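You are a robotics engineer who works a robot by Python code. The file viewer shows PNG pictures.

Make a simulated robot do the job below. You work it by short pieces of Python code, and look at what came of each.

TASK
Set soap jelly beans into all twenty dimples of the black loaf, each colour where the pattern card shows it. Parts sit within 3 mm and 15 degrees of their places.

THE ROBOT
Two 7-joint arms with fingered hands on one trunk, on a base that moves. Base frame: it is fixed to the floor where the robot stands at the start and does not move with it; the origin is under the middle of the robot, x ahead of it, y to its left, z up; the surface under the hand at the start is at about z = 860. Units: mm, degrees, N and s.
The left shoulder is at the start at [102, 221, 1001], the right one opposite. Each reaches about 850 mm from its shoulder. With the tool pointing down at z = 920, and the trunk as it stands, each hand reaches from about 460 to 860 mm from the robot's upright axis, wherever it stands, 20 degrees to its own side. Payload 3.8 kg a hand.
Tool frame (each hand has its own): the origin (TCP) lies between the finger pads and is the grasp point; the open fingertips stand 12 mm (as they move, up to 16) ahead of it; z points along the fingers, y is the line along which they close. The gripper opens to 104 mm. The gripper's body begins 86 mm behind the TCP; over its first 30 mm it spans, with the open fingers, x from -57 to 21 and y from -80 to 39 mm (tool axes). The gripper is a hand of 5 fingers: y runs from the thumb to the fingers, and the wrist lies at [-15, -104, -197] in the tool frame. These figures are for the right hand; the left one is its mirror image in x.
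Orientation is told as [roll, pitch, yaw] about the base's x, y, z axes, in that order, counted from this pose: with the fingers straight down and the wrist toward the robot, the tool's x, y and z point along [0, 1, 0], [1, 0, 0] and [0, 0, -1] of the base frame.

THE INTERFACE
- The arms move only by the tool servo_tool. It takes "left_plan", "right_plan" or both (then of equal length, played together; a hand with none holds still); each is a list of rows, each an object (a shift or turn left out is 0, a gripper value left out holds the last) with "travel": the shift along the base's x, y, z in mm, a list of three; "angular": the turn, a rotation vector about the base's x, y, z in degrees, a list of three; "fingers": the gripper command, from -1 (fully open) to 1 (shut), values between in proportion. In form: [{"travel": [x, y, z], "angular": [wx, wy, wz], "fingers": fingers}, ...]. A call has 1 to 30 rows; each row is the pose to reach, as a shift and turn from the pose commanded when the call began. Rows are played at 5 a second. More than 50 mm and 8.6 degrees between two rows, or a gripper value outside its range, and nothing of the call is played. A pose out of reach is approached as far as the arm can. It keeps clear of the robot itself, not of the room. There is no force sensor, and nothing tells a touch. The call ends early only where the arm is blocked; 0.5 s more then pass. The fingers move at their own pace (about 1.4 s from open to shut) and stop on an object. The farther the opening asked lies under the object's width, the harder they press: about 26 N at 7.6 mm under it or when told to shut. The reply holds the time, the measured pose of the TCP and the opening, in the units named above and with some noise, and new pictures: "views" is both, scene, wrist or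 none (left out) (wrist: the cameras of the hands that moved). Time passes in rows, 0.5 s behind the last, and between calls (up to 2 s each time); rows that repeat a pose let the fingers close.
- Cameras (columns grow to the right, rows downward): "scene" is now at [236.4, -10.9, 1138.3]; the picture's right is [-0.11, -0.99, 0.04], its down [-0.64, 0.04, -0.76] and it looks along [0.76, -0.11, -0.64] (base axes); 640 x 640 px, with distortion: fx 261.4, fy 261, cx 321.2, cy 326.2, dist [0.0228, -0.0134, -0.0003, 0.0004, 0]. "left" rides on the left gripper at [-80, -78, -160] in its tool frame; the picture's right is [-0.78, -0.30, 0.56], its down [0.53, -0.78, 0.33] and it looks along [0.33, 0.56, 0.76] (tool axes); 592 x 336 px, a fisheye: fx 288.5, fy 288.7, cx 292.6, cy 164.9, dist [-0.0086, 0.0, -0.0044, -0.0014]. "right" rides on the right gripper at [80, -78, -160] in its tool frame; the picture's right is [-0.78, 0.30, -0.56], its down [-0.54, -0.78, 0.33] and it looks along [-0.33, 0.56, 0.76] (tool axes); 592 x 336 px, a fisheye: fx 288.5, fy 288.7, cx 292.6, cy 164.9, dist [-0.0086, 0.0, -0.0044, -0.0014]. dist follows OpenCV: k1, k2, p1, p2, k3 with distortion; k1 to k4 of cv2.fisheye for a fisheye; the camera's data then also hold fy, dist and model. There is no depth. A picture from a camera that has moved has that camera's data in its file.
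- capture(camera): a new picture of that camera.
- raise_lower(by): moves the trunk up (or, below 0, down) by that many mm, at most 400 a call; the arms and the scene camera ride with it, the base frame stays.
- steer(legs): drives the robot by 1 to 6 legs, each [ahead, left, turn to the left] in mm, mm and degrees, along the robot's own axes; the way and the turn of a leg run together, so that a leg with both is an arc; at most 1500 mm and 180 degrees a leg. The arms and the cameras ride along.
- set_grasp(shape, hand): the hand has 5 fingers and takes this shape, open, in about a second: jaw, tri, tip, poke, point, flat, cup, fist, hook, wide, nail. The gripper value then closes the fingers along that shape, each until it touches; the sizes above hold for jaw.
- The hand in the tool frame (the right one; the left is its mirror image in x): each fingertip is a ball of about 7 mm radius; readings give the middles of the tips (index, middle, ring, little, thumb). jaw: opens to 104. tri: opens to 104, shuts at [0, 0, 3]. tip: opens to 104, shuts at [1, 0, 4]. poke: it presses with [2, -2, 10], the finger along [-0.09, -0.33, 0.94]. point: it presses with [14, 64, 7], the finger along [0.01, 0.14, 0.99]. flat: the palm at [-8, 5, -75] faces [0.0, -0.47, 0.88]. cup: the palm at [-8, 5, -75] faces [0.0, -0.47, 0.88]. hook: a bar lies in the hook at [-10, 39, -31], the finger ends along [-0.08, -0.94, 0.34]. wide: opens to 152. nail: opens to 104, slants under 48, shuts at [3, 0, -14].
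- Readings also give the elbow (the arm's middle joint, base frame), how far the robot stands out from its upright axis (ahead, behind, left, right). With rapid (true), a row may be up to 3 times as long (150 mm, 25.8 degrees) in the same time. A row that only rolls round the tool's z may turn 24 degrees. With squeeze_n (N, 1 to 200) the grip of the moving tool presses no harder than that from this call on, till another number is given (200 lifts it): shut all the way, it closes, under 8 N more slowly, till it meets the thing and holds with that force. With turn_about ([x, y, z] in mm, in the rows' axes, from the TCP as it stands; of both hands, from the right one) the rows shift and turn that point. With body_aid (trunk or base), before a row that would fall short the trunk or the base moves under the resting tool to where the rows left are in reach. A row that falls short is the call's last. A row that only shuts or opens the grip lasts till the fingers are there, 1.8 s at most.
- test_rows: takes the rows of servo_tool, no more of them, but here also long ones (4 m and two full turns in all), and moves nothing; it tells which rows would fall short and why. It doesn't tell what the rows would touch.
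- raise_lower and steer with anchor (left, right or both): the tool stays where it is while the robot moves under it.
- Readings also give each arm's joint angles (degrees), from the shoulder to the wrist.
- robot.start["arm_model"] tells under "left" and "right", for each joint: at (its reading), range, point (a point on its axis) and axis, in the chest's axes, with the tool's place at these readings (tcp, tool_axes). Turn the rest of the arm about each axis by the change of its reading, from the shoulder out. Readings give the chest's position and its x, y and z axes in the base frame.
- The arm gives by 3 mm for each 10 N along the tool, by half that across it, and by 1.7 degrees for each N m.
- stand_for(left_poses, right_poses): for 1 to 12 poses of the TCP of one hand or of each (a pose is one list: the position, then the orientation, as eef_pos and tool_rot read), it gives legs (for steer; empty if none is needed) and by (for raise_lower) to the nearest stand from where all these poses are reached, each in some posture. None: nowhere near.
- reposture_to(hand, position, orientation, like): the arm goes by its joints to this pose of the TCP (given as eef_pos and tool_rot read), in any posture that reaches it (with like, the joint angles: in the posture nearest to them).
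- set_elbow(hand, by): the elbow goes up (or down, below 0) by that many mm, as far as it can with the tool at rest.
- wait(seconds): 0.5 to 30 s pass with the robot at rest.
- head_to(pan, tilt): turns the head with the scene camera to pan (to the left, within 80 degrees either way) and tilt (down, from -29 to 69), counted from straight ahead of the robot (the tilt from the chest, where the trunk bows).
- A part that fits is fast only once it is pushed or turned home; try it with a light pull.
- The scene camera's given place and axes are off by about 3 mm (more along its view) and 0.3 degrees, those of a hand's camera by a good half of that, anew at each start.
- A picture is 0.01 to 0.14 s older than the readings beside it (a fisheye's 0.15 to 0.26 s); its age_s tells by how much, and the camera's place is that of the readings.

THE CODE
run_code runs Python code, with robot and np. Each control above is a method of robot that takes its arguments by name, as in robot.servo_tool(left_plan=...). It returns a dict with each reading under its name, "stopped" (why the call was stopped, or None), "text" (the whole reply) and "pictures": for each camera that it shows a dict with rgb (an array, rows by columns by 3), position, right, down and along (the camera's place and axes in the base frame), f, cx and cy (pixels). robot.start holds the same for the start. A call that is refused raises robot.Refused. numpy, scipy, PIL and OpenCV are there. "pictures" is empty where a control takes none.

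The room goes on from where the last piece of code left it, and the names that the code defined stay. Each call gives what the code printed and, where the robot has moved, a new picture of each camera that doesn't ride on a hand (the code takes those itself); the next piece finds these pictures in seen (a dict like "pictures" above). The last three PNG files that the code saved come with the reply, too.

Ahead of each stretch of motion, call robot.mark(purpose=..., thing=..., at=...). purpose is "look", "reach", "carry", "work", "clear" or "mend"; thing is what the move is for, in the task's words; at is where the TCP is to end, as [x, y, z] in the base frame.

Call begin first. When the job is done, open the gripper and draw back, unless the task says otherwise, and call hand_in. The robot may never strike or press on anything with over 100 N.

Request:
begin()

```text
The code runs in /workdir/runs/start0.
time: 0.0
left_eef_pos: [561.3, 162.8, 1213.8]
left_tool_rot: [0.0, 0.0, -0.1]
left_grip_width: 103.4
left_shape: jaw
left_fingertips: [[-6.2, 58.8, 3.3], [11.6, 59.4, 3.1], [28.5, 59.8, -0.2], [43.1, 56.3, -18.3], [0.5, -59.4, 1.7]]
left_joint angles: [139.1, 27.2, -57.0, 69.2, 72.4, -115.2, 36.2]
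left_elbow: [326.3, 334.1, 1152.0]
right_eef_pos: [455.2, -321.8, 1126.9]
right_tool_rot: [0.0, -0.1, -0.1]
right_grip_width: 103.7
right_shape: jaw
right_fingertips: [[6.5, 58.4, 3.2], [-11.6, 59.1, 3.5], [-28.1, 59.1, -0.3], [-43.1, 56.9, -18.4], [0.5, -58.5, 2.7]]
right_joint angles: [27.2, 117.5, 34.1, 105.4, 113.7, -85.9, 29.1]
right_elbow: [105.5, -473.2, 1152.7]
trunk travel left (down, up): [-100.0, 356.0]
robot x, y, heading: [0.0, 1.2, 0.1]
stands out: [637.0, 316.0, 412.0, 550.0]
chest position: [63.2, 0.5, 1012.5]
chest axes: [[0.9459, 0.0, -0.3246], [0.0, 1.0, 0.0], [0.3246, 0.0, 0.9459]]
head pan, tilt: [-6.7, 21.3]
at 0 s; pictures: scene
```

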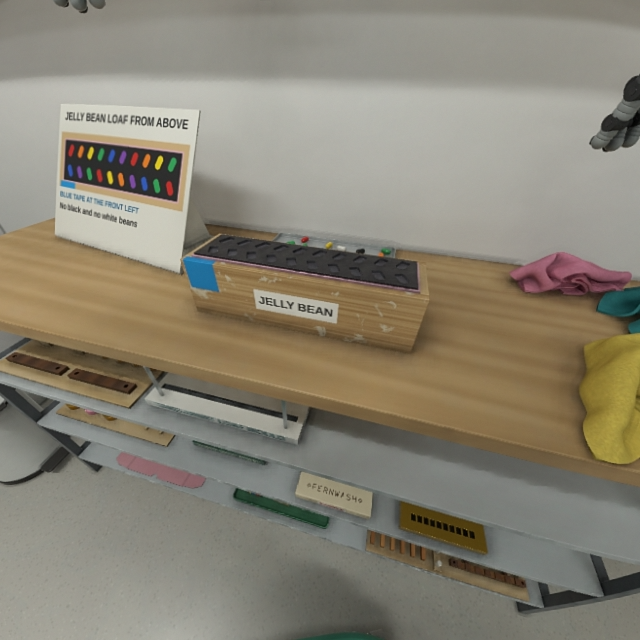

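```python
import json, cv2
from PIL import Image
print(robot.start.keys())
p=robot.start['pictures']['scene']
print({k:v for k,v in p.items() if k!='rgb'})
print(json.dumps(robot.start['arm_model'],default=lambda o:o.tolist()))
def crop(rgb,x0,y0,x1,y1,s,name):
    im=Image.fromarray(rgb[y0:y1,x0:x1]).resize((int((x1-x0)*s),int((y1-y0)*s)),Image.BICUBIC); im.save(name)
crop(p['rgb'],40,90,220,280,5,'a.png')
crop(p['rgb'],170,210,440,370,4,'b.png')
print([m for m in dir(robot) if not m.startswith('_')])
```

```text
dict_keys(['stopped', 'text', 'time', 'left_eef_pos', 'left_tool_rot', 'left_grip_width', 'left_shape', 'left_fingertips', 'left_joint angles', 'left_elbow', 'right_eef_pos', 'right_tool_rot', 'right_grip_width', 'right_shape', 'right_fingertips', 'right_joint angles', 'right_elbow', 'trunk travel left (down, up)', 'robot x, y, heading', 'stands out', 'chest position', 'chest axes', 'head pan, tilt', 'pictures', 'arm_model'])
{'position': array([ 236.4,  -10.9, 1138.3]), 'right': array([-0.11  , -0.9932,  0.0377]), 'down': array([-0.6439,  0.0423, -0.7639]), 'along': array([ 0.7572, -0.1083, -0.6442]), 'f': 261.4, 'cx': 321.2, 'cy': 326.2, 'fy': 261.0, 'dist': array([ 0.0228, -0.0134, -0.0003,  0.0004,  0.    ]), 'model': 'radial', 'age_s': 0.036}
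{"left": {"at": [139.14, 27.22, -57.04, 69.16, 72.36, -115.17, 36.2], "range": [[-66.0, 170.0], [-23.0, 147.0], [-147.0, 147.0], [2.0, 144.0], [-164.0, 164.0], [-115.0, 115.0], [-172.0, 172.0]], "point": [[39.6, 152.1, 0.2], [39.6, 221.1, 0.2], [90.6, 261.2, 59.1], [204.7, 332.7, 215.7], [228.4, 297.1, 316.0], [241.1, 177.8, 504.1], [286.7, 177.9, 473.3]], "axis": [[0.0, -1.0, 0.0], [-0.7565, 0.0, 0.654], [-0.5816, -0.4574, -0.6727], [0.7975, -0.4839, -0.3604], [-0.0568, 0.5345, -0.8433], [-0.3307, -0.807, -0.4892], [-0.8284, -0.0001, 0.5601]], "slides": [false, false, false, false, false, false, false], "tcp": [403.9, 162.9, 351.4], "tool_axes": [[-0.0002, 1.0, -0.0001], [0.9459, 0.0002, 0.3245], [0.3245, 0.0, -0.9459]]}, "right": {"at": [27.17, 117.48, 34.07, 105.38, 113.67, -85.91, 29.05], "range": [[-66.0, 170.0], [-23.0, 147.0], [-147.0, 147.0], [2.0, 144.0], [-164.0, 164.0], [-115.0, 115.0], [-172.0, 172.0]], "point": [[39.6, -152.0, 0.2], [39.6, -221.1, 0.2], [21.1, -298.8, 36.1], [-6.9, -472.5, 144.3], [48.5, -444.9, 234.1], [170.6, -336.8, 386.3], [216.2, -336.8, 355.4]], "axis": [[0.0, -1.0, 0.0], [-0.8895, 0.0, -0.4569], [-0.2109, -0.8871, 0.4106], [-0.8341, 0.3823, 0.3977], [0.5474, 0.4847, 0.6822], [0.2724, -0.874, 0.4023], [0.8283, 0.0003, -0.5602]], "slides": [false, false, false, false, false, false, false], "tcp": [333.4, -321.7, 233.5], "tool_axes": [[-0.0004, 1.0, -0.0001], [0.9459, 0.0004, 0.3244], [0.3244, 0.0001, -0.9459]]}}
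['Refused', 'start']
at 0 s; pictures: a.png, b.png
```

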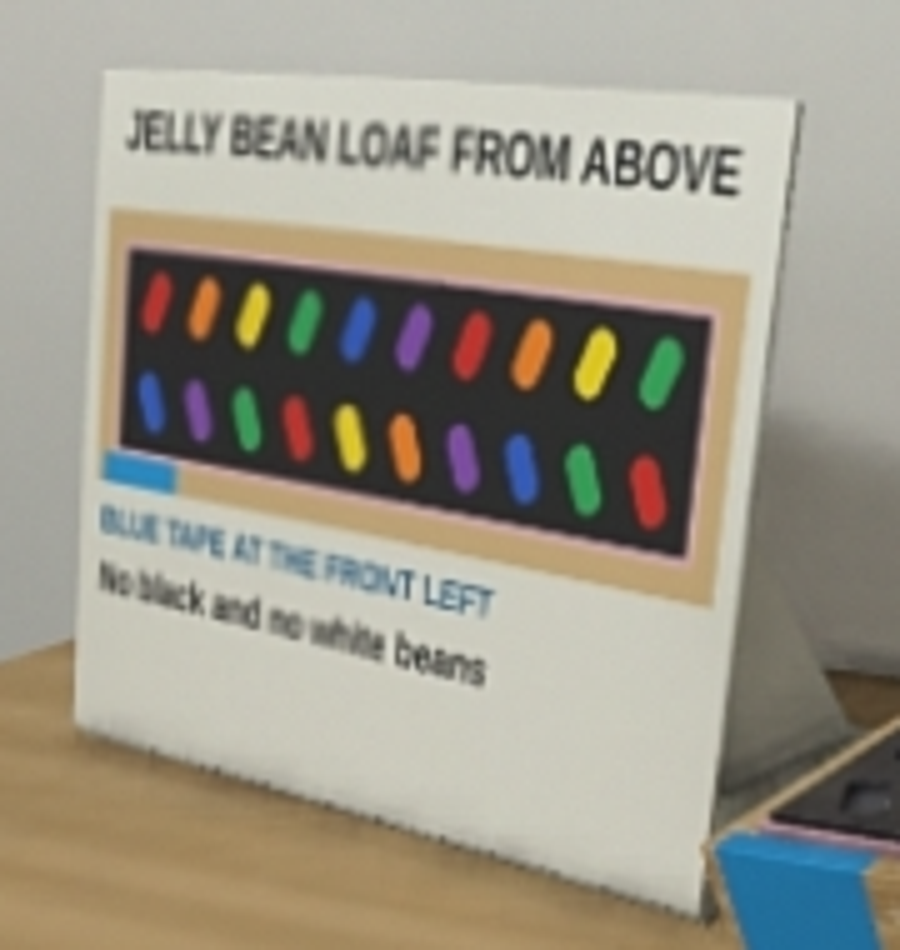

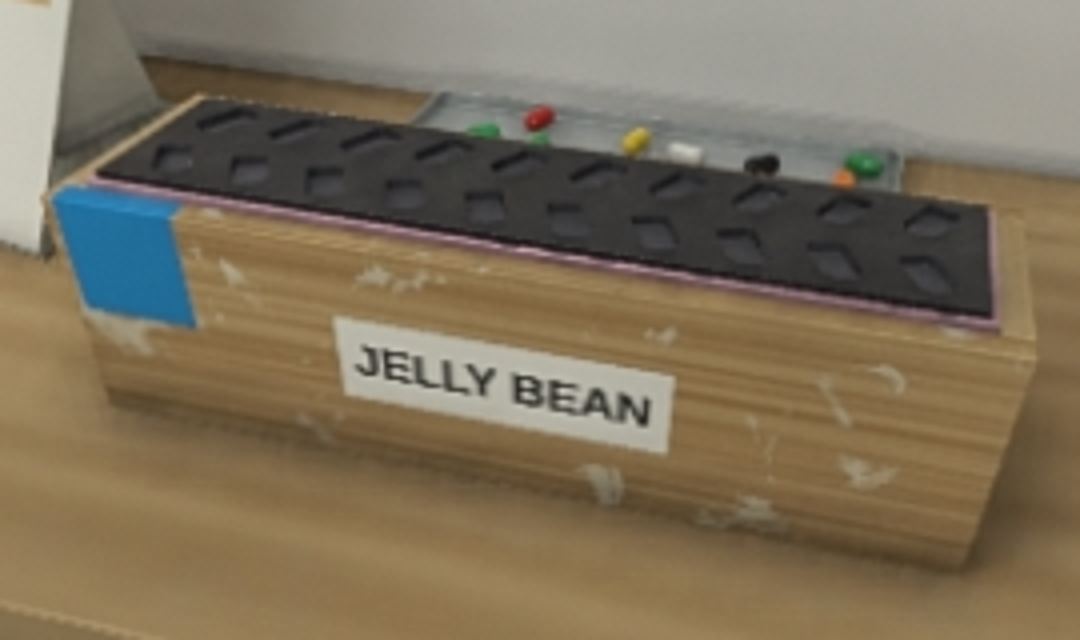

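```python
def rays(p,uv):
    uv=np.array(uv,float).reshape(-1,1,2)
    K=np.array([[p['f'],0,p['cx']],[0,p.get('fy',p['f']),p['cy']],[0,0,1]])
    d=np.array(p['dist'],float)
    if len(d)==4: n=cv2.fisheye.undistortPoints(uv,K,d)
    else: n=cv2.undistortPoints(uv,K,d)
    n=n.reshape(-1,2)
    r=n[:,:1]*np.array(p['right'])+n[:,1:]*np.array(p['down'])+np.array(p['along'])
    return r/np.linalg.norm(r,axis=1,keepdims=True)
def onz(p,uv,z):
    r=rays(p,uv); o=np.array(p['position'])
    return o+r*((z-o[2])/r[:,2:3])
def proj(p,P):
    P=np.array(P,float).reshape(-1,3)-np.array(p['position'])
    c=np.stack([P@np.array(p['right']),P@np.array(p['down']),P@np.array(p['along'])],1)
    K=np.array([[p['f'],0,p['cx']],[0,p.get('fy',p['f']),p['cy']],[0,0,1]])
    d=np.array(p['dist'],float)
    if len(d)==4: u,_=cv2.fisheye.projectPoints(c.reshape(-1,1,3),np.zeros(3),np.zeros(3),K,d)
    else: u,_=cv2.projectPoints(c.reshape(-1,1,3),np.zeros(3),np.zeros(3),K,d)
    return u.reshape(-1,2)
p0=p
print(onz(p,[(197,310),(412,352),(56,235),(180,273),(390,238),(277,234),(0,325),(600,475),(210,224),(430,253)],860).round())
for z in (930,940,950,960): print(z,onz(p,[(183,258),(429,299),(426,264),(219,234)],z).round())
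L=robot.capture(camera='left'); R=robot.capture(camera='right')
print(L['text'])
for n,r in (('left',L),('right',R)):
    q=r['pictures'][n]; print({k:v for k,v in q.items() if k!='rgb'}); crop(q['rgb'],0,0,592,336,2,n+'.png')
```

```text
[[ 621.  152.  860.]
 [ 495. -187.  860.]
 [ 963.  574.  860.]
 [ 753.  217.  860.]
 [ 934. -293.  860.]
 [ 967.   21.  860.]
 [ 599.  438.  860.]
 [ 310. -316.  860.]
 [1045.  216.  860.]
 [ 833. -367.  860.]]
930 [[ 676.  169.  930.]
 [ 532. -208.  930.]
 [ 639. -250.  930.]
 [ 784.  130.  930.]]
940 [[ 655.  161.  940.]
 [ 517. -199.  940.]
 [ 620. -239.  940.]
 [ 758.  123.  940.]]
950 [[ 634.  152.  950.]
 [ 503. -189.  950.]
 [ 600. -227.  950.]
 [ 731.  116.  950.]]
960 [[ 612.  143.  960.]
 [ 489. -180.  960.]
 [ 581. -216.  960.]
 [ 705.  109.  960.]]
taken
{'position': array([ 483.1,   83.7, 1374.9]), 'right': array([-0.294 , -0.7759, -0.5581]), 'down': array([-0.7771,  0.5341, -0.333 ]), 'along': array([ 0.5564,  0.3358, -0.76  ]), 'f': 288.5, 'cx': 292.6, 'cy': 164.9, 'fy': 288.7, 'dist': array([-0.0086,  0.    , -0.0044, -0.0014]), 'model': 'fisheye', 'age_s': 0.159}
{'position': array([ 377.9, -241.7, 1286.4]), 'right': array([ 0.297 , -0.7763,  0.556 ]), 'down': array([-0.7768, -0.5351, -0.3322]), 'along': array([ 0.5554, -0.3332, -0.7619]), 'f': 288.5, 'cx': 292.6, 'cy': 164.9, 'fy': 288.7, 'dist': array([-0.0086,  0.    , -0.0044, -0.0014]), 'model': 'fisheye', 'age_s': 0.214}
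at 0 s; pictures: left.png, right.png
```

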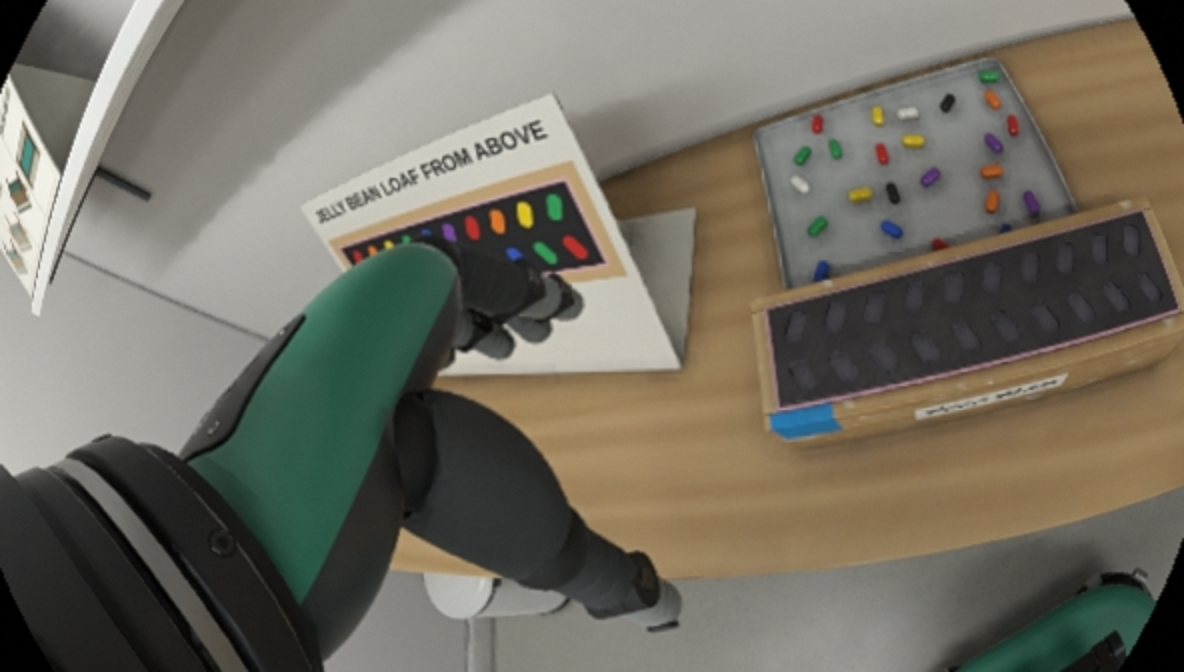

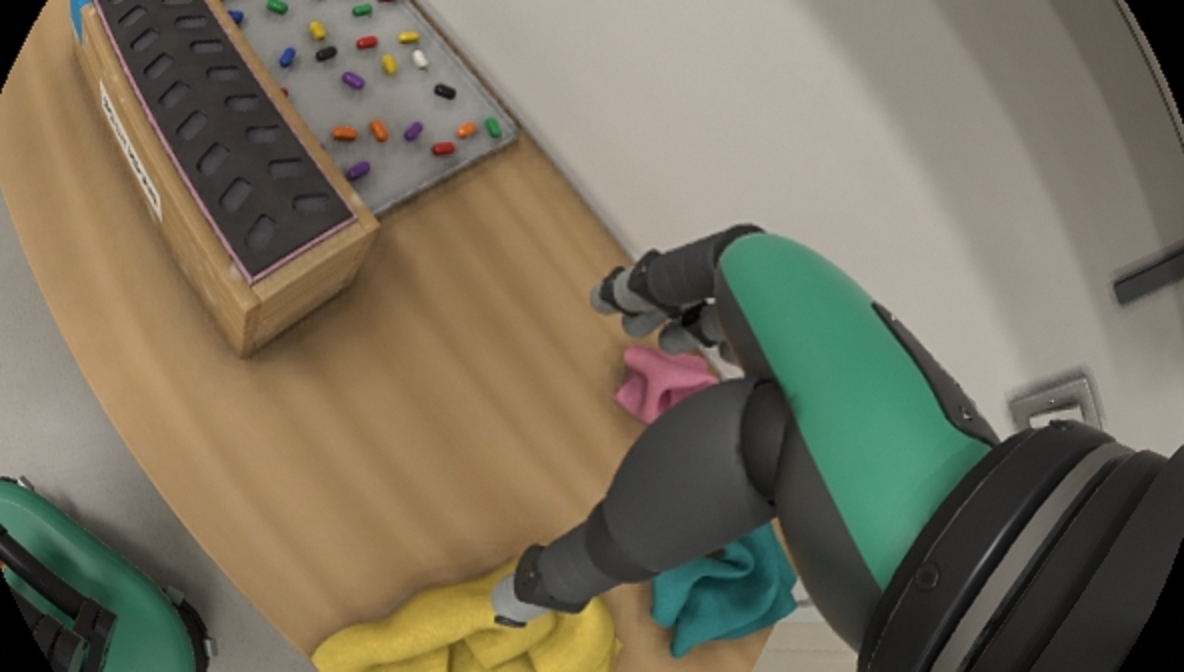

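```python
pL=L['pictures']['left']; pR=R['pictures']['right']
def tri(obs):
    A=np.zeros((3,3)); b=np.zeros(3)
    rs=[]
    for p,uv in obs:
        r=rays(p,[uv])[0]; M=np.eye(3)-np.outer(r,r); A+=M; b+=M@np.array(p['position']); rs.append((M,np.array(p['position'])))
    X=np.linalg.solve(A,b)
    return X,[round(float(np.linalg.norm(M@(X-o))),1) for M,o in rs]
h=lambda x,y:(x/2-0.25,y/2-0.25)
sb=lambda x,y:(170+x/4-0.375,210+y/4-0.375)
for n,o in dict(
 green=[(pL,h(989,76)),(pR,h(493,127)),(p0,sb(862,163))],
 black=[(pL,h(948,102)),(pR,h(445,91)),(p0,sb(763,164))],
 white=[(pL,h(908,113)),(pR,h(420,59)),(p0,sb(685,153))],
 yel=[(pL,h(878,115)),(pR,h(408,37)),(p0,sb(636,141))],
 purple=[(pL,h(1032,203)),(pR,h(358,171))],
 blue=[(pL,h(891,229)),(pR,h(287,57))],
 blue2=[(pL,h(822,270)),(pR,h(235,17))],
 loafFR=[(pL,h(1176,309)),(pR,h(252,281)),(p0,sb(995,320))],
 loafBR=[(pL,h(1142,212)),(pR,h(355,216)),(p0,sb(990,208))],
 loafFL=[(pL,h(780,406)),(p0,sb(95,175))],
 loafBL=[(pL,h(768,309)),(p0,sb(203,100))],
 trayFarR=[(pL,h(996,57)),(pR,h(519,132)),(p0,sb(905,152))],
 trayFarL=[(pL,h(755,130)),(p0,sb(437,92))],
 cardTR=[(pL,h(554,94)),(p0,(40+803/5,90+100/5))],
 cardBR=[(pL,h(680,368)),(p0,(40+712/5,90+920/5))],
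 cardTL=[(pL,h(302,207)),(p0,(40+105/5,90+70/5))],
 ).items():
    X,e=tri(o); print(n,X.round(1),e)
crop(pL['rgb'],360,10,592,230,5,'a.png')
crop(pR['rgb'],20,0,280,190,4.5,'b.png')
```

```text
green [ 827.1 -243.2  871. ] [1.7, 0.5, 1.4]
black [ 829.9 -180.1  870.4] [2.4, 0.9, 3.0]
white [ 848.5 -135.1  870.1] [2.5, 1.1, 2.8]
yel [ 867.9 -106.8  870.1] [2.0, 1.2, 3.0]
purple [ 684.5 -166.4  866.5] [1.4, 1.4]
blue [749.2 -30.8 866. ] [0.8, 0.8]
blue2 [756.   50.2 864.7] [1.3, 1.3]
loafFR [ 508.5 -171.8  959. ] [3.8, 1.4, 3.1]
loafBR [ 583.8 -200.7  961.4] [3.4, 1.7, 1.9]
loafFL [627.7 136.5 959.6] [3.6, 3.6]
loafBL [702.7 109.  959.4] [2.3, 2.3]
trayFarR [ 839.7 -270.7  873.8] [2.6, 2.6, 4.7]
trayFarL [952.5  15.6 869.4] [0.2, 0.2]
cardTR [ 882.5  144.3 1120.8] [4.6, 4.6]
cardBR [757.1 221.7 854.6] [6.9, 6.9]
cardTL [1093.7  506.8 1120.3] [4.7, 4.7]
at 0 s; pictures: a.png, b.png
```

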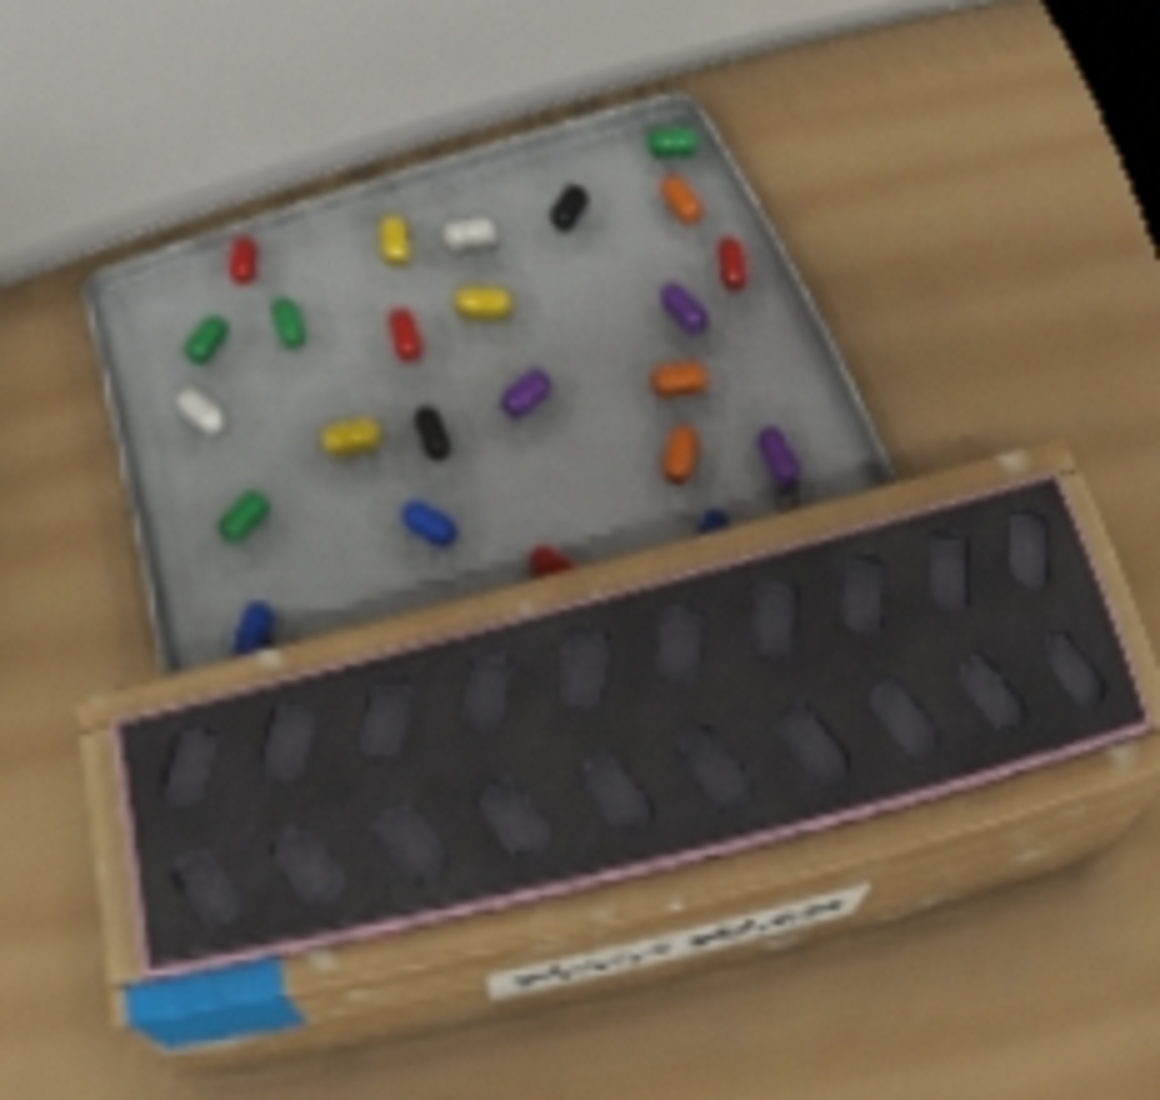

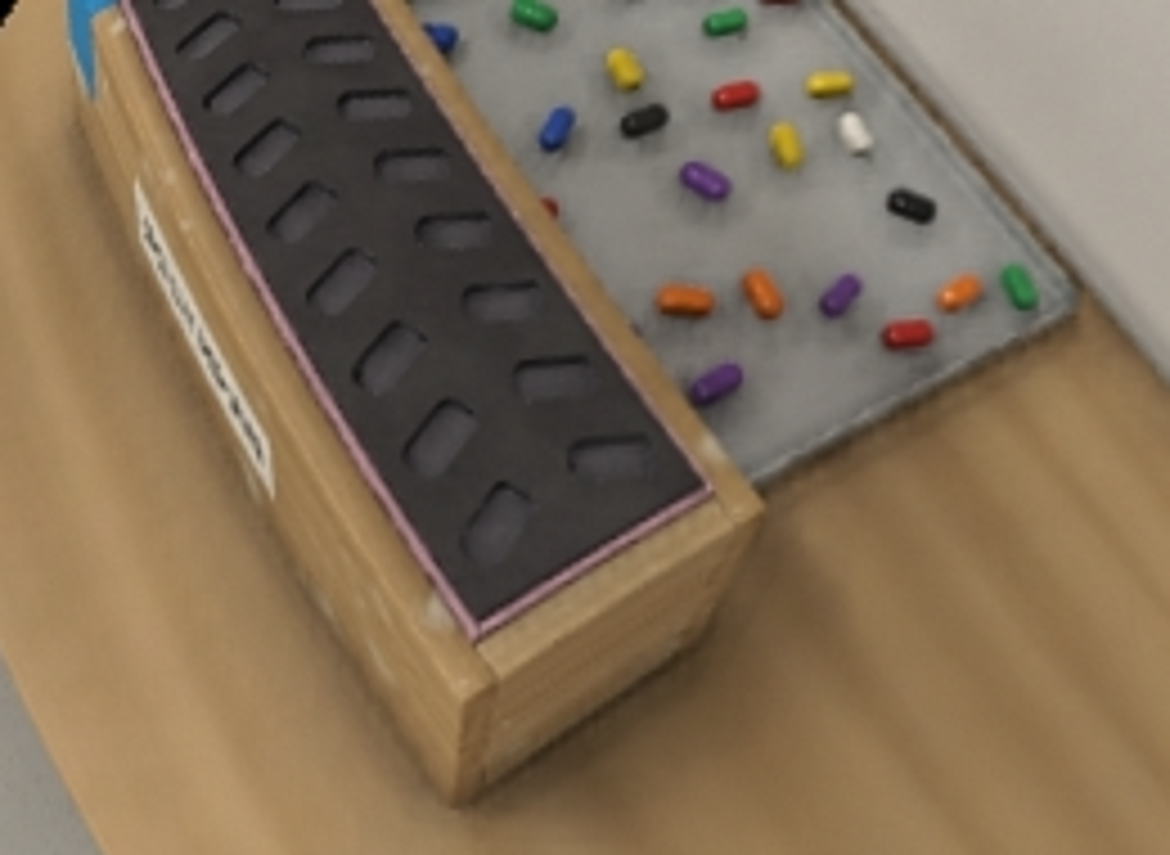

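```python
from scipy.spatial.transform import Rotation as Rot
from scipy.optimize import least_squares
R0=np.array([[0,1,0],[1,0,0],[0,0,-1.]]).T
def Rtool(rpy): return Rot.from_euler('xyz',rpy,degrees=True).as_matrix()@R0
AM=robot.start['arm_model']
def fk(hand,q):
    m=AM[hand]; Rm=np.eye(3); t=np.zeros(3); pts=[]
    for i in range(7):
        a=np.array(m['axis'][i]); a=a/np.linalg.norm(a); pt=np.array(m['point'][i])
        pts.append(Rm@pt+t)
        Ri=Rot.from_rotvec(a*np.radians(q[i]-m['at'][i])).as_matrix()
        t=t+Rm@(pt-Ri@pt); Rm=Rm@Ri
    return Rm@np.array(m['tcp'])+t, Rm@np.array(m['tool_axes']).T, np.array(pts)
th=np.radians(-21); U=np.array([np.cos(th),np.sin(th),0]); V=np.array([-np.sin(th),np.cos(th),0])
uv=lambda P:np.stack([np.array(P)@U,np.array(P)@V,np.array(P)[...,2]],-1)
for z in (150,250,350):
    print(z,onz(pR,[h(10,480),h(100,530),h(185,595),h(210,650)],z).round().tolist(),onz(pL,[h(960,665),h(1080,590),h(1130,575),h(1180,600)],z).round().tolist(),onz(p0,[(350,633)],z).round().tolist())
# shelves
print('table edge',uv(onz(p0,[(0,325),(300,397),(600,475)],860)).round().tolist(), uv(onz(pL,[h(700,578),h(1000,535),h(1170,490)],860)).round().tolist(), uv(onz(pR,[h(10,270),h(150,490),h(300,660)],860)).round().tolist())
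print('leg foot',uv(onz(p0,[(520,610),(97,470)],0)).round().tolist())
beans0=dict(r1=(243,260),y1=(395,238),g1=(672,141),o1=(682,198),r2=(733,263),p1=(684,308),y2=(483,302),r3=(405,335),g2=(288,323),g3=(206,340),y3=(351,437),p2=(526,392),o2=(680,379),o3=(680,454),p3=(778,456),g4=(244,516),b1=(430,523),r4=(552,566),b2=(712,535),b3=(253,630))
for k,(x,y) in beans0.items():
    P=onz(pL,[(360+x/5-.4,10+y/5-.4)],867)[0]; print(k,P.round(),uv(P).round())
print(robot.stand_for(right_poses=[[827,-243,856,0,0,-21],[910,-10,856,0,0,70],[756,50,856,0,0,70],[640,110,955,0,0,89],[530,-160,955,0,0,89]])['text'])
```

```text
150 [[202.0, 214.0, 150.0], [241.0, 1.0, 150.0], [227.0, -196.0, 150.0], [155.0, -278.0, 150.0]] [[217.0, 138.0, 150.0], [220.0, -142.0, 150.0], [177.0, -254.0, 150.0], [46.0, -345.0, 150.0]] [[231.0, -119.0, 150.0]]
250 [[218.0, 174.0, 250.0], [253.0, -20.0, 250.0], [240.0, -200.0, 250.0], [175.0, -274.0, 250.0]] [[239.0, 133.0, 250.0], [241.0, -124.0, 250.0], [202.0, -226.0, 250.0], [81.0, -310.0, 250.0]] [[232.0, -108.0, 250.0]]
350 [[233.0, 134.0, 350.0], [265.0, -42.0, 350.0], [254.0, -204.0, 350.0], [194.0, -271.0, 350.0]] [[261.0, 129.0, 350.0], [263.0, -106.0, 350.0], [227.0, -199.0, 350.0], [117.0, -275.0, 350.0]] [[232.0, -97.0, 350.0]]
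table edge [[402.0, 624.0, 860.0], [406.0, 139.0, 860.0], [403.0, -184.0, 860.0]] [[408.0, 469.0, 860.0], [414.0, 193.0, 860.0], [411.0, 23.0, 860.0]] [[394.0, 181.0, 860.0], [409.0, -26.0, 860.0], [410.0, -181.0, 860.0]]
leg foot [[434.0, -534.0, 0.0], [426.0, 999.0, 0.0]]
r1 [909. -45. 867.] [865. 283. 867.]
y1 [ 871. -106.  867.] [851. 213. 867.]
g1 [ 829. -243.  867.] [861.  70. 867.]
o1 [ 803. -222.  867.] [829.  80. 867.]
r2 [ 763. -215.  867.] [790.  73. 867.]
p1 [ 760. -181.  867.] [774. 103. 867.]
y2 [ 817. -114.  867.] [804. 187. 867.]
r3 [826. -76. 867.] [799. 225. 867.]
g2 [866. -40. 867.] [823. 272. 867.]
g3 [883.  -7. 867.] [827. 310. 867.]
y3 [800. -28. 867.] [757. 261. 867.]
p2 [771. -99. 867.] [755. 184. 867.]
o2 [ 735. -155.  867.] [742. 118. 867.]
o3 [ 709. -132.  867.] [710. 131. 867.]
p3 [ 684. -165.  867.] [698.  91. 867.]
g4 [798.  29. 867.] [735. 313. 867.]
b1 [748. -31. 867.] [709. 239. 867.]
r4 [703. -59. 867.] [678. 197. 867.]
b2 [ 675. -120.  867.] [673. 130. 867.]
b3 [753.  53. 867.] [684. 319. 867.]
legs: [[150.0, 150.0, 0.0], [0.0, 0.0, 30.0]]
by: 0.0
at 0 s; pictures: scene
```

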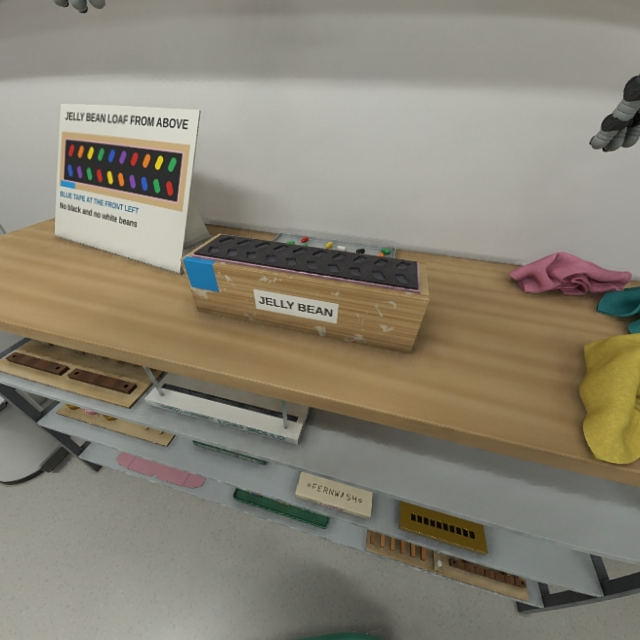

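```python
def onu(p,px,u):
    r=rays(p,px); o=np.array(p['position'])
    return o+r*((u-o@U)/(r@U))[:,None]
print('back edge',uv(onz(pL,[h(610,178),h(750,124),h(1000,48),h(1130,16)],860)).round().tolist(),uv(onz(pR,[h(520,127),h(630,255),h(440,25)],860)).round().tolist(),uv(onz(p0,[(215,225),(420,252),(500,264),(50,219)],860)).round().tolist())
for u in (905,950):
    print(u,'bracket',uv(onu(pL,[h(148,195),h(98,172),h(60,250),h(270,340)],u)).round().tolist(),uv(onu(pR,[h(1118,292),h(1184,260),h(1060,400)],u)).round().tolist())
    print('shadow',uv(onu(p0,[(320,75),(100,75),(500,85)],u)).round().tolist())
for u in (650,700,750,800):
    print(u,'shelf edge',uv(onu(pL,[h(36,312),h(75,190),h(120,90),h(178,5)],u)).round().tolist())
crop(pL['rgb'],0,0,200,200,5,'a.png')
crop(p0['rgb'],0,0,640,300,2,'b.png')
```

```text
back edge [[901.0, 561.0, 860.0], [904.0, 362.0, 860.0], [905.0, 34.0, 860.0], [911.0, -179.0, 860.0]] [[904.0, 60.0, 860.0], [914.0, -127.0, 860.0], [912.0, 225.0, 860.0]] [[896.0, 558.0, 860.0], [907.0, -19.0, 860.0], [899.0, -205.0, 860.0], [775.0, 1006.0, 860.0]]
905 bracket [[905.0, 1157.0, 1296.0], [905.0, 1166.0, 1397.0], [905.0, 1562.0, 1417.0], [905.0, 1557.0, 833.0]] [[905.0, -372.0, 1294.0], [905.0, -372.0, 1367.0], [905.0, -457.0, 1204.0]]
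shadow [[905.0, 257.0, 1181.0], [905.0, 784.0, 1173.0], [905.0, -68.0, 1176.0]]
950 bracket [[950.0, 1241.0, 1288.0], [950.0, 1251.0, 1399.0], [950.0, 1684.0, 1421.0], [950.0, 1678.0, 783.0]] [[950.0, -399.0, 1294.0], [950.0, -399.0, 1375.0], [950.0, -493.0, 1196.0]]
shadow [[950.0, 269.0, 1184.0], [950.0, 831.0, 1176.0], [950.0, -77.0, 1178.0]]
650 shelf edge [[650.0, 1140.0, 1407.0], [650.0, 730.0, 1399.0], [650.0, 577.0, 1396.0], [650.0, 488.0, 1390.0]]
700 shelf edge [[700.0, 1334.0, 1414.0], [700.0, 835.0, 1405.0], [700.0, 649.0, 1401.0], [700.0, 540.0, 1393.0]]
750 shelf edge [[750.0, 1529.0, 1421.0], [750.0, 940.0, 1410.0], [750.0, 720.0, 1406.0], [750.0, 592.0, 1396.0]]
800 shelf edge [[800.0, 1723.0, 1429.0], [800.0, 1044.0, 1415.0], [800.0, 791.0, 1410.0], [800.0, 643.0, 1400.0]]
at 0 s; pictures: a.png, b.png
```

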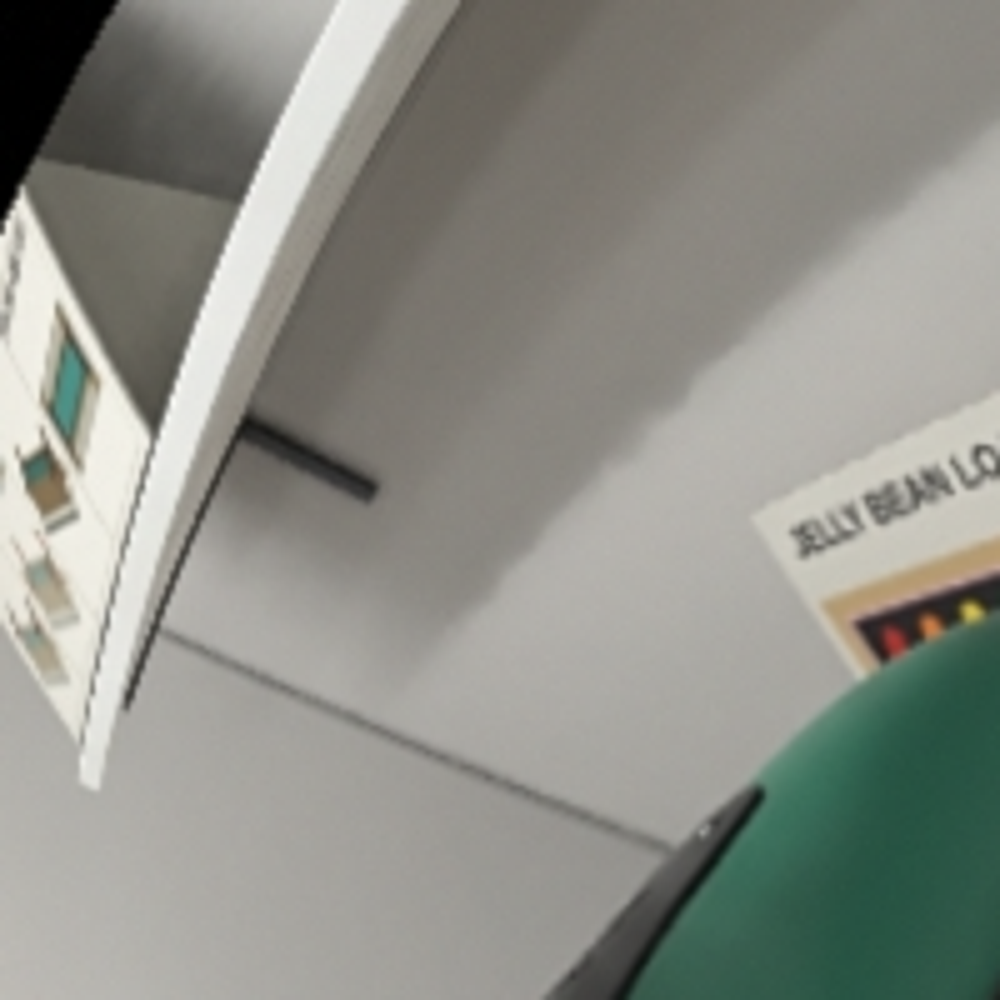

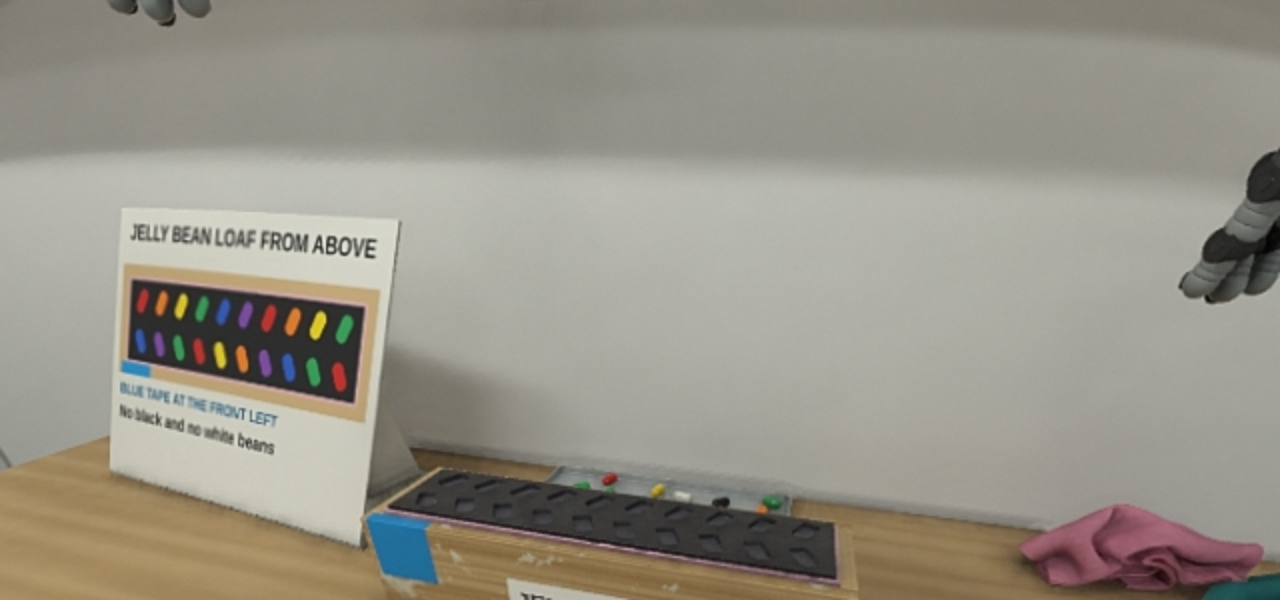

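```python
def pose_uv(u,v,z,yaw,tilt=0):
    # yaw counted from the bench normal; tilt about tool y, + brings the camera side down
    P=u*U+v*V+np.array([0,0,z])
    Rm=Rtool([0,0,yaw-21])@Rot.from_euler('y',-tilt,degrees=True).as_matrix()
    return P,Rm
P,Rm=pose_uv(0,0,0,90,15); print(uv(Rm@np.array([-15,-104,-197.])),uv(Rm@np.array([80,-78,-160.])))
Cax0=np.array(robot.start['chest axes']).T; Cp0=np.array(robot.start['chest position'])
def chest_for(bu,bv,head):
    Rz=Rot.from_euler('z',head,degrees=True).as_matrix()
    return bu*U+bv*V+Rz@Cp0, Rz@Cax0
lo=np.array(AM['right']['range'])[:,0]; hi=np.array(AM['right']['range'])[:,1]
def ik(P,Rm,Cp,Ca,q0,w=0.02,qref=None):
    qref=q0 if qref is None else qref
    def f(q):
        p,r,_=fk('right',q)
        return np.r_[Cp+Ca@p-P, np.degrees(Rot.from_matrix(Ca@r@Rm.T).as_rotvec())*3, w*(q-qref)]
    s=least_squares(f,np.clip(q0,lo+1,hi-1),bounds=(lo,hi),max_nfev=60)
    p,r,pts=fk('right',s.x)
    return s.x,np.linalg.norm(s.fun[:6]),(Cp+pts@Ca.T)
print(robot.test_rows(right_plan=[{'travel':[100,200,-100],'angular':[0,0,60]}])['text'])
```

```text
[ -36.49846449 -104.          194.16967346] [-118.68511332  -78.          133.8426086 ]
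every row is in reach
right fingertips at the last pose, as now bent (base frame): [[579.0, -69.0, 1024.0], [595.0, -76.0, 1023.0], [609.0, -85.0, 1027.0], [621.0, -94.0, 1046.0], [526.0, -173.0, 1025.0]]
at 0 s; pictures: scene
```

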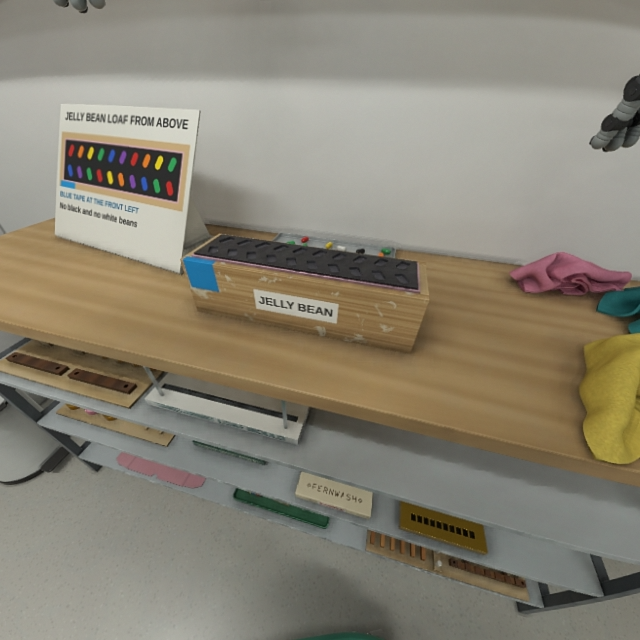

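```python
ends=dict(r1=((245,240),(241,282)),y1=((393,217),(398,261)),g1=((650,142),(695,140)),o1=((670,180),(695,218)),r2=((729,240),(737,287)),p1=((668,288),(701,329)),y2=((457,301),(510,303)),r3=((399,311),(411,359)),g2=((281,301),(296,346)),g3=((221,320),(191,359)),y3=((323,440),(380,434)),p2=((506,410),(546,374)),o2=((653,382),(706,377)),o3=((686,428),(675,480)),p3=((768,430),(789,482)),g4=((224,536),(264,496)),b1=((406,508),(453,538)),r4=((535,552),(570,580)),b2=((718,513),(706,556)),b3=((262,604),(245,654)))
B0={}
for k,e in ends.items():
    E=uv(onz(pL,[(360+x/5-.4,10+y/5-.4) for x,y in e],867)); d=E[1]-E[0]
    a=np.degrees(np.arctan2(d[1],d[0])); yaw=(a+90+40)%180-40
    B0[k]=(*E.mean(0)[:2],yaw); print(k,np.round(B0[k]),round(np.linalg.norm(d),1))
qh=np.array(robot.start['right_joint angles'])
def evalstand(bu,bv,head,verbose=False,dz=0):
    Cp,Ca=chest_for(bu,bv,head); Cp=Cp+[0,0,dz]; res=[]
    poses=[(k,pose_uv(u,v,856,y,15 if u>800 else 0)) for k,(u,v,y) in B0.items()]
    poses+=[('d%d_%d'%(u,v),pose_uv(u,v,955,y)) for u,y in ((557,110),(597,70)) for v in (40,185,330)]
    for k,(P,Rm) in poses:
        q,e,pts=ik(P,Rm,Cp,Ca,qh,qref=np.array([60,70,0,70,70,-50,0.]))
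        mar=np.minimum(q-lo,hi-q).min()
        res.append((k,e,mar))
        if verbose: print(k,round(e,1),q.round(),'elbow',uv(pts[3]).round(),'wrist',uv(pts[5]).round())
    return res
evalstand(80,270,0,True);
```

```text
r1 [864. 284.  72.] 24.4
y1 [850. 213.  78.] 25.5
g1 [861.  70. -14.] 21.8
o1 [829.  80.  95.] 23.5
r2 [789.  73.  74.] 24.9
p1 [774. 103. 104.] 24.2
y2 [804. 187. -21.] 23.5
r3 [799. 225.  85.] 25.7
g2 [822. 272.  91.] 26.1
g3 [827. 310.  42.] 23.8
y3 [757. 260. -11.] 24.4
p2 [755. 183.  28.] 24.5
o2 [742. 119. -10.] 23.2
o3 [710. 131.  59.] 24.2
p3 [698.  91.  90.] 23.8
g4 [735. 313.  33.] 24.0
b1 [709. 239. 129.] 23.7
r4 [678. 197. 124.] 18.1
b2 [673. 130.  55.] 19.2
b3 [684. 319.  61.] 22.0
r1 0.0 [-45. 140.  52.  65. 131. -43. -46.] elbow [ 521.   20. 1089.] wrist [ 797.  196. 1051.]
y1 0.0 [-40. 130.  49.  70. 137. -48. -61.] elbow [ 501.  -31. 1087.] wrist [ 792.  119. 1051.]
g1 0.0 [-26. 139.  23.  78.  89. -58.  59.] elbow [ 486.   -8. 1142.] wrist [ 769.  131. 1051.]
o1 0.0 [ 78.  52. -18.  61.  84. -97. -82.] elbow [497. -45. 926.] wrist [ 801.  -27. 1051.]
r2 0.1 [-27. 115.  35.  71. 144. -65. -66.] elbow [ 453. -100. 1079.] wrist [ 774.  -32. 1053.]
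p1 0.1 [-40. 124.  45.  58. 152. -84. -93.] elbow [ 491.  -54. 1076.] wrist [ 814.    5. 1053.]
y2 0.0 [-29. 147.  35.  86.  88. -73.  79.] elbow [ 497.   38. 1151.] wrist [ 720.  259. 1051.]
r3 0.0 [-43. 132.  50.  65. 148. -64. -66.] elbow [ 508.  -19. 1084.] wrist [ 805.  119. 1053.]
g2 0.0 [-44. 134.  53.  70. 140. -51. -70.] elbow [ 512.  -10. 1085.] wrist [ 787.  167. 1051.]
g3 0.0 [-32. 147.  39.  83.  99. -38.  21.] elbow [ 503.   42. 1142.] wrist [ 725.  268. 1051.]
y3 0.0 [-19. 147.  30. 103.  88. -56.  91.] elbow [ 469.   25. 1183.] wrist [ 652.  266. 1053.]
p2 0.0 [ -8. 121.  21. 106.  97. -40.  29.] elbow [ 432.  -93. 1129.] wrist [ 670.  122. 1053.]
o2 0.0 [ -1. 118.  17. 114.  75. -61.  75.] elbow [ 415. -111. 1125.] wrist [ 637.  122. 1053.]
o3 0.0 [  6. 102.  14. 105. 116. -54. -25.] elbow [ 395. -150. 1059.] wrist [ 668.   34. 1053.]
p3 0.0 [ -5. 104.  22.  91. 137. -71. -69.] elbow [ 409. -140. 1065.] wrist [ 712.  -14. 1053.]
g4 0.0 [-20. 140.  32. 104.  99. -35.  42.] elbow [ 470.   -4. 1168.] wrist [ 655.  243. 1053.]
b1 0.0 [-42. 134.  51.  70. 152. -85. -97.] elbow [ 511.   -7. 1090.] wrist [ 787.  168. 1053.]
r4 0.0 [-31. 124.  43.  85. 150. -80. -92.] elbow [ 477.  -62. 1098.] wrist [ 749.  119. 1053.]
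b2 0.0 [ 27.  68.  13. 115.  86. -82. -12.] elbow [ 392. -140.  903.] wrist [ 627.   36. 1053.]
b3 0.0 [-21. 131.  37. 108. 117. -35.  -1.] elbow [ 467.  -42. 1141.] wrist [ 646.  220. 1053.]
d557_40 0.0 [  18.   75.   39.  108.  126. -115.  -56.] elbow [ 377. -160.  943.] wrist [ 607.  -53. 1152.]
d557_185 0.0 [ 12. 106.  25. 115. 144. -79. -59.] elbow [ 387. -145. 1090.] wrist [ 607.   92. 1152.]
d557_330 0.0 [-16. 129.  50. 109. 150. -62. -52.] elbow [ 451.  -53. 1153.] wrist [ 607.  237. 1152.]
d597_40 0.0 [  33.   61.   37.  113.   99. -115.  -24.] elbow [ 398. -127.  882.] wrist [ 575.  -63. 1152.]
d597_185 0.0 [ 29. 100.  13. 121. 120. -69. -15.] elbow [ 373. -161. 1060.] wrist [ 575.   82. 1152.]
d597_330 0.0 [ -5. 129.  41. 116. 129. -47.  -4.] elbow [ 424.  -65. 1172.] wrist [ 575.  227. 1152.]
at 0 s; pictures: none, as the robot has not moved
```

```python
p_now=np.array(robot.start['right_eef_pos'])
for tgt in ([800,-221,860],[830,-221,860],[860,-221,860],[900,-221,860],[700,-221,1200],[750,-221,1200],[800,-221,1200],[650,-221,1400],[700,-221,1400],[750,-221,1400],[600,-221,1550],[650,-221,1550]):
    t=robot.test_rows(right_plan=[{'travel':(np.array(tgt)-p_now).tolist()}])['text']
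    print(tgt,t.split('right fingertips')[0])
```

```text
[800, -221, 860] right hand would fall short: row 1 (row 1: joint 2 at its end (1 is at the shoulder); short by 38.0 mm and 0.0 degrees; another posture of the arm reaches the last pose; with body_aid the robot looks for a place from which the rows are in reach)

[830, -221, 860] right hand would fall short: row 1 (row 1: joint 2 at its end (1 is at the shoulder); short by 77.0 mm and 0.0 degrees; the last pose is in reach with the trunk moved by -50.0 mm; with body_aid the robot looks for a place from which the rows are in reach)

[860, -221, 860] right hand would fall short: row 1 (row 1: joint 2 at its end (1 is at the shoulder); short by 112.0 mm and 0.0 degrees; no clear posture reaches the last pose from here; it does with the base 100.0 mm ahead and 0.0 to the left; it does with the tool turned by [0.0, -30.0, 0.0] degrees about the base axes; with body_aid the robot looks for a place from which the rows are in reach)

[900, -221, 860] right hand would fall short: row 1 (row 1: joint 2 at its end (1 is at the shoulder); short by 159.0 mm and 0.0 degrees; no clear posture reaches the last pose from here; it does with the base 200.0 mm ahead and 0.0 to the left; with body_aid the robot looks for a place from which the rows are in reach)

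[700, -221, 1200] right hand would fall short: row 1 (row 1: joint 2 at its end (1 is at the shoulder); short by 67.0 mm and 0.0 degrees; the last pose is in reach with the trunk moved by 50.0 mm; with body_aid the robot looks for a place from which the rows are in reach)

[750, -221, 1200] right hand would fall short: row 1 (row 1: joint 2 at its end (1 is at the shoulder); short by 108.0 mm and 0.0 degrees; no clear posture reaches the last pose from here; it does with the base 100.0 mm ahead and 0.0 to the left and the trunk moved by 150.0; it does with the tool turned by [0.0, -30.0, 0.0] degrees about the base axes; with body_aid the robot looks for a place from which the rows are in reach)

[800, -221, 1200] right hand would fall short: row 1 (row 1: joint 2 at its end (1 is at the shoulder); short by 153.0 mm and 0.0 degrees; no clear posture reaches the last pose from here; it does with the base 200.0 mm ahead and 0.0 to the left; with body_aid the robot looks for a place from which the rows are in reach)

[650, -221, 1400] right hand would fall short: row 1 (row 1: joint 2 at its end (1 is at the shoulder); short by 169.0 mm and 0.0 degrees; the last pose is in reach with the trunk moved by 350.0 mm; with body_aid the robot looks for a place from which the rows are in reach)

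[700, -221, 1400] right hand would fall short: row 1 (row 1: joint 2 at its end (1 is at the shoulder); short by 199.0 mm and 0.0 degrees; the last pose is in reach with the trunk moved by 350.0 mm; with body_aid the robot looks for a place from which the rows are in reach)

[750, -221, 1400] right hand would fall short: row 1 (row 1: joint 2 at its end (1 is at the shoulder); short by 231.0 mm and 0.0 degrees; no clear posture reaches the last pose from here; it does with the base 200.0 mm ahead and 0.0 to the left and the trunk moved by 300.0; with body_aid the robot looks for a place from which the rows are in reach)

[600, -221, 1550] right hand would fall short: row 1 (row 1: joint 2 at its end (1 is at the shoulder); short by 270.0 mm and 0.0 degrees; the last pose is in reach with the trunk moved by 350.0 mm; with body_aid the robot looks for a place from which the rows are in reach)

[650, -221, 1550] right hand would fall short: row 1 (row 1: joint 2 at its end (1 is at the shoulder); short by 294.0 mm and 0.0 degrees; no clear posture reaches the last pose from here; it does with the base 200.0 mm ahead and 0.0 to the left and the trunk moved by 300.0; with body_aid the robot looks for a place from which the rows are in reach)
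at 0 s; pictures: scene
```

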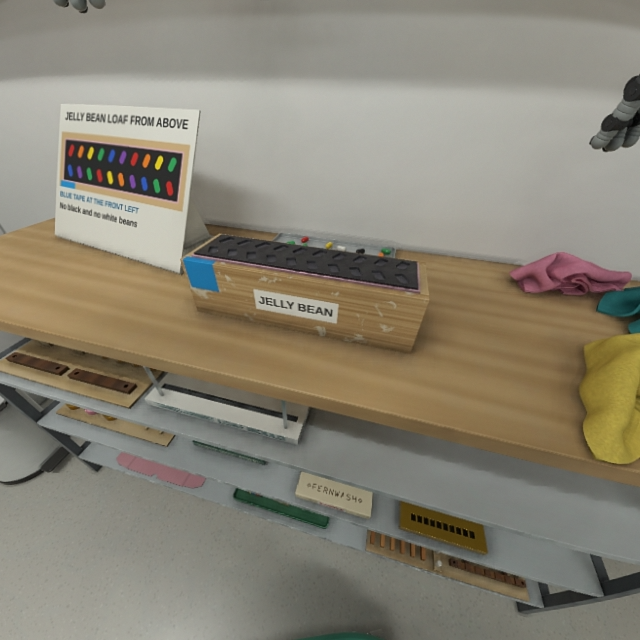

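```python
def zero_model(hand):
    m=AM[hand]; Rm=np.eye(3); t=np.zeros(3); pts=[]; ax=[]
    for i in range(7):
        a=np.array(m['axis'][i]); a=a/np.linalg.norm(a); pt=np.array(m['point'][i])
        pts.append(Rm@pt+t); ax.append(Rm@a)
        Ri=Rot.from_rotvec(a*np.radians(-m['at'][i])).as_matrix()
        t=t+Rm@(pt-Ri@pt); Rm=Rm@Ri
    return np.array(pts),np.array(ax),Rm@np.array(m['tcp'])+t,Rm@np.array(m['tool_axes']).T
ZP,ZA,ZT,ZR=zero_model('right'); print(ZP.round(1),ZA.round(3),ZT.round(1),ZR.round(3))
import scipy; print(scipy.__version__)
```

```text
[[ 3.960e+01 -1.520e+02  2.000e-01]
 [ 3.960e+01 -2.211e+02  2.000e-01]
 [ 3.960e+01 -2.211e+02 -8.740e+01]
 [ 6.920e+01 -2.211e+02 -2.918e+02]
 [ 3.970e+01 -2.211e+02 -3.968e+02]
 [ 3.980e+01 -2.212e+02 -6.198e+02]
 [ 3.970e+01 -2.212e+02 -6.749e+02]] [[ 0. -1.  0.]
 [-1.  0. -0.]
 [ 0. -0. -1.]
 [-0. -1.  0.]
 [ 0. -0. -1.]
 [ 0. -1.  0.]
 [ 0. -0. -1.]] [   4.5 -206.2 -840.3] [[-0.     0.799 -0.601]
 [ 1.    -0.    -0.   ]
 [-0.    -0.601 -0.799]]
1.16.1
at 0 s; pictures: none, as the robot has not moved
```

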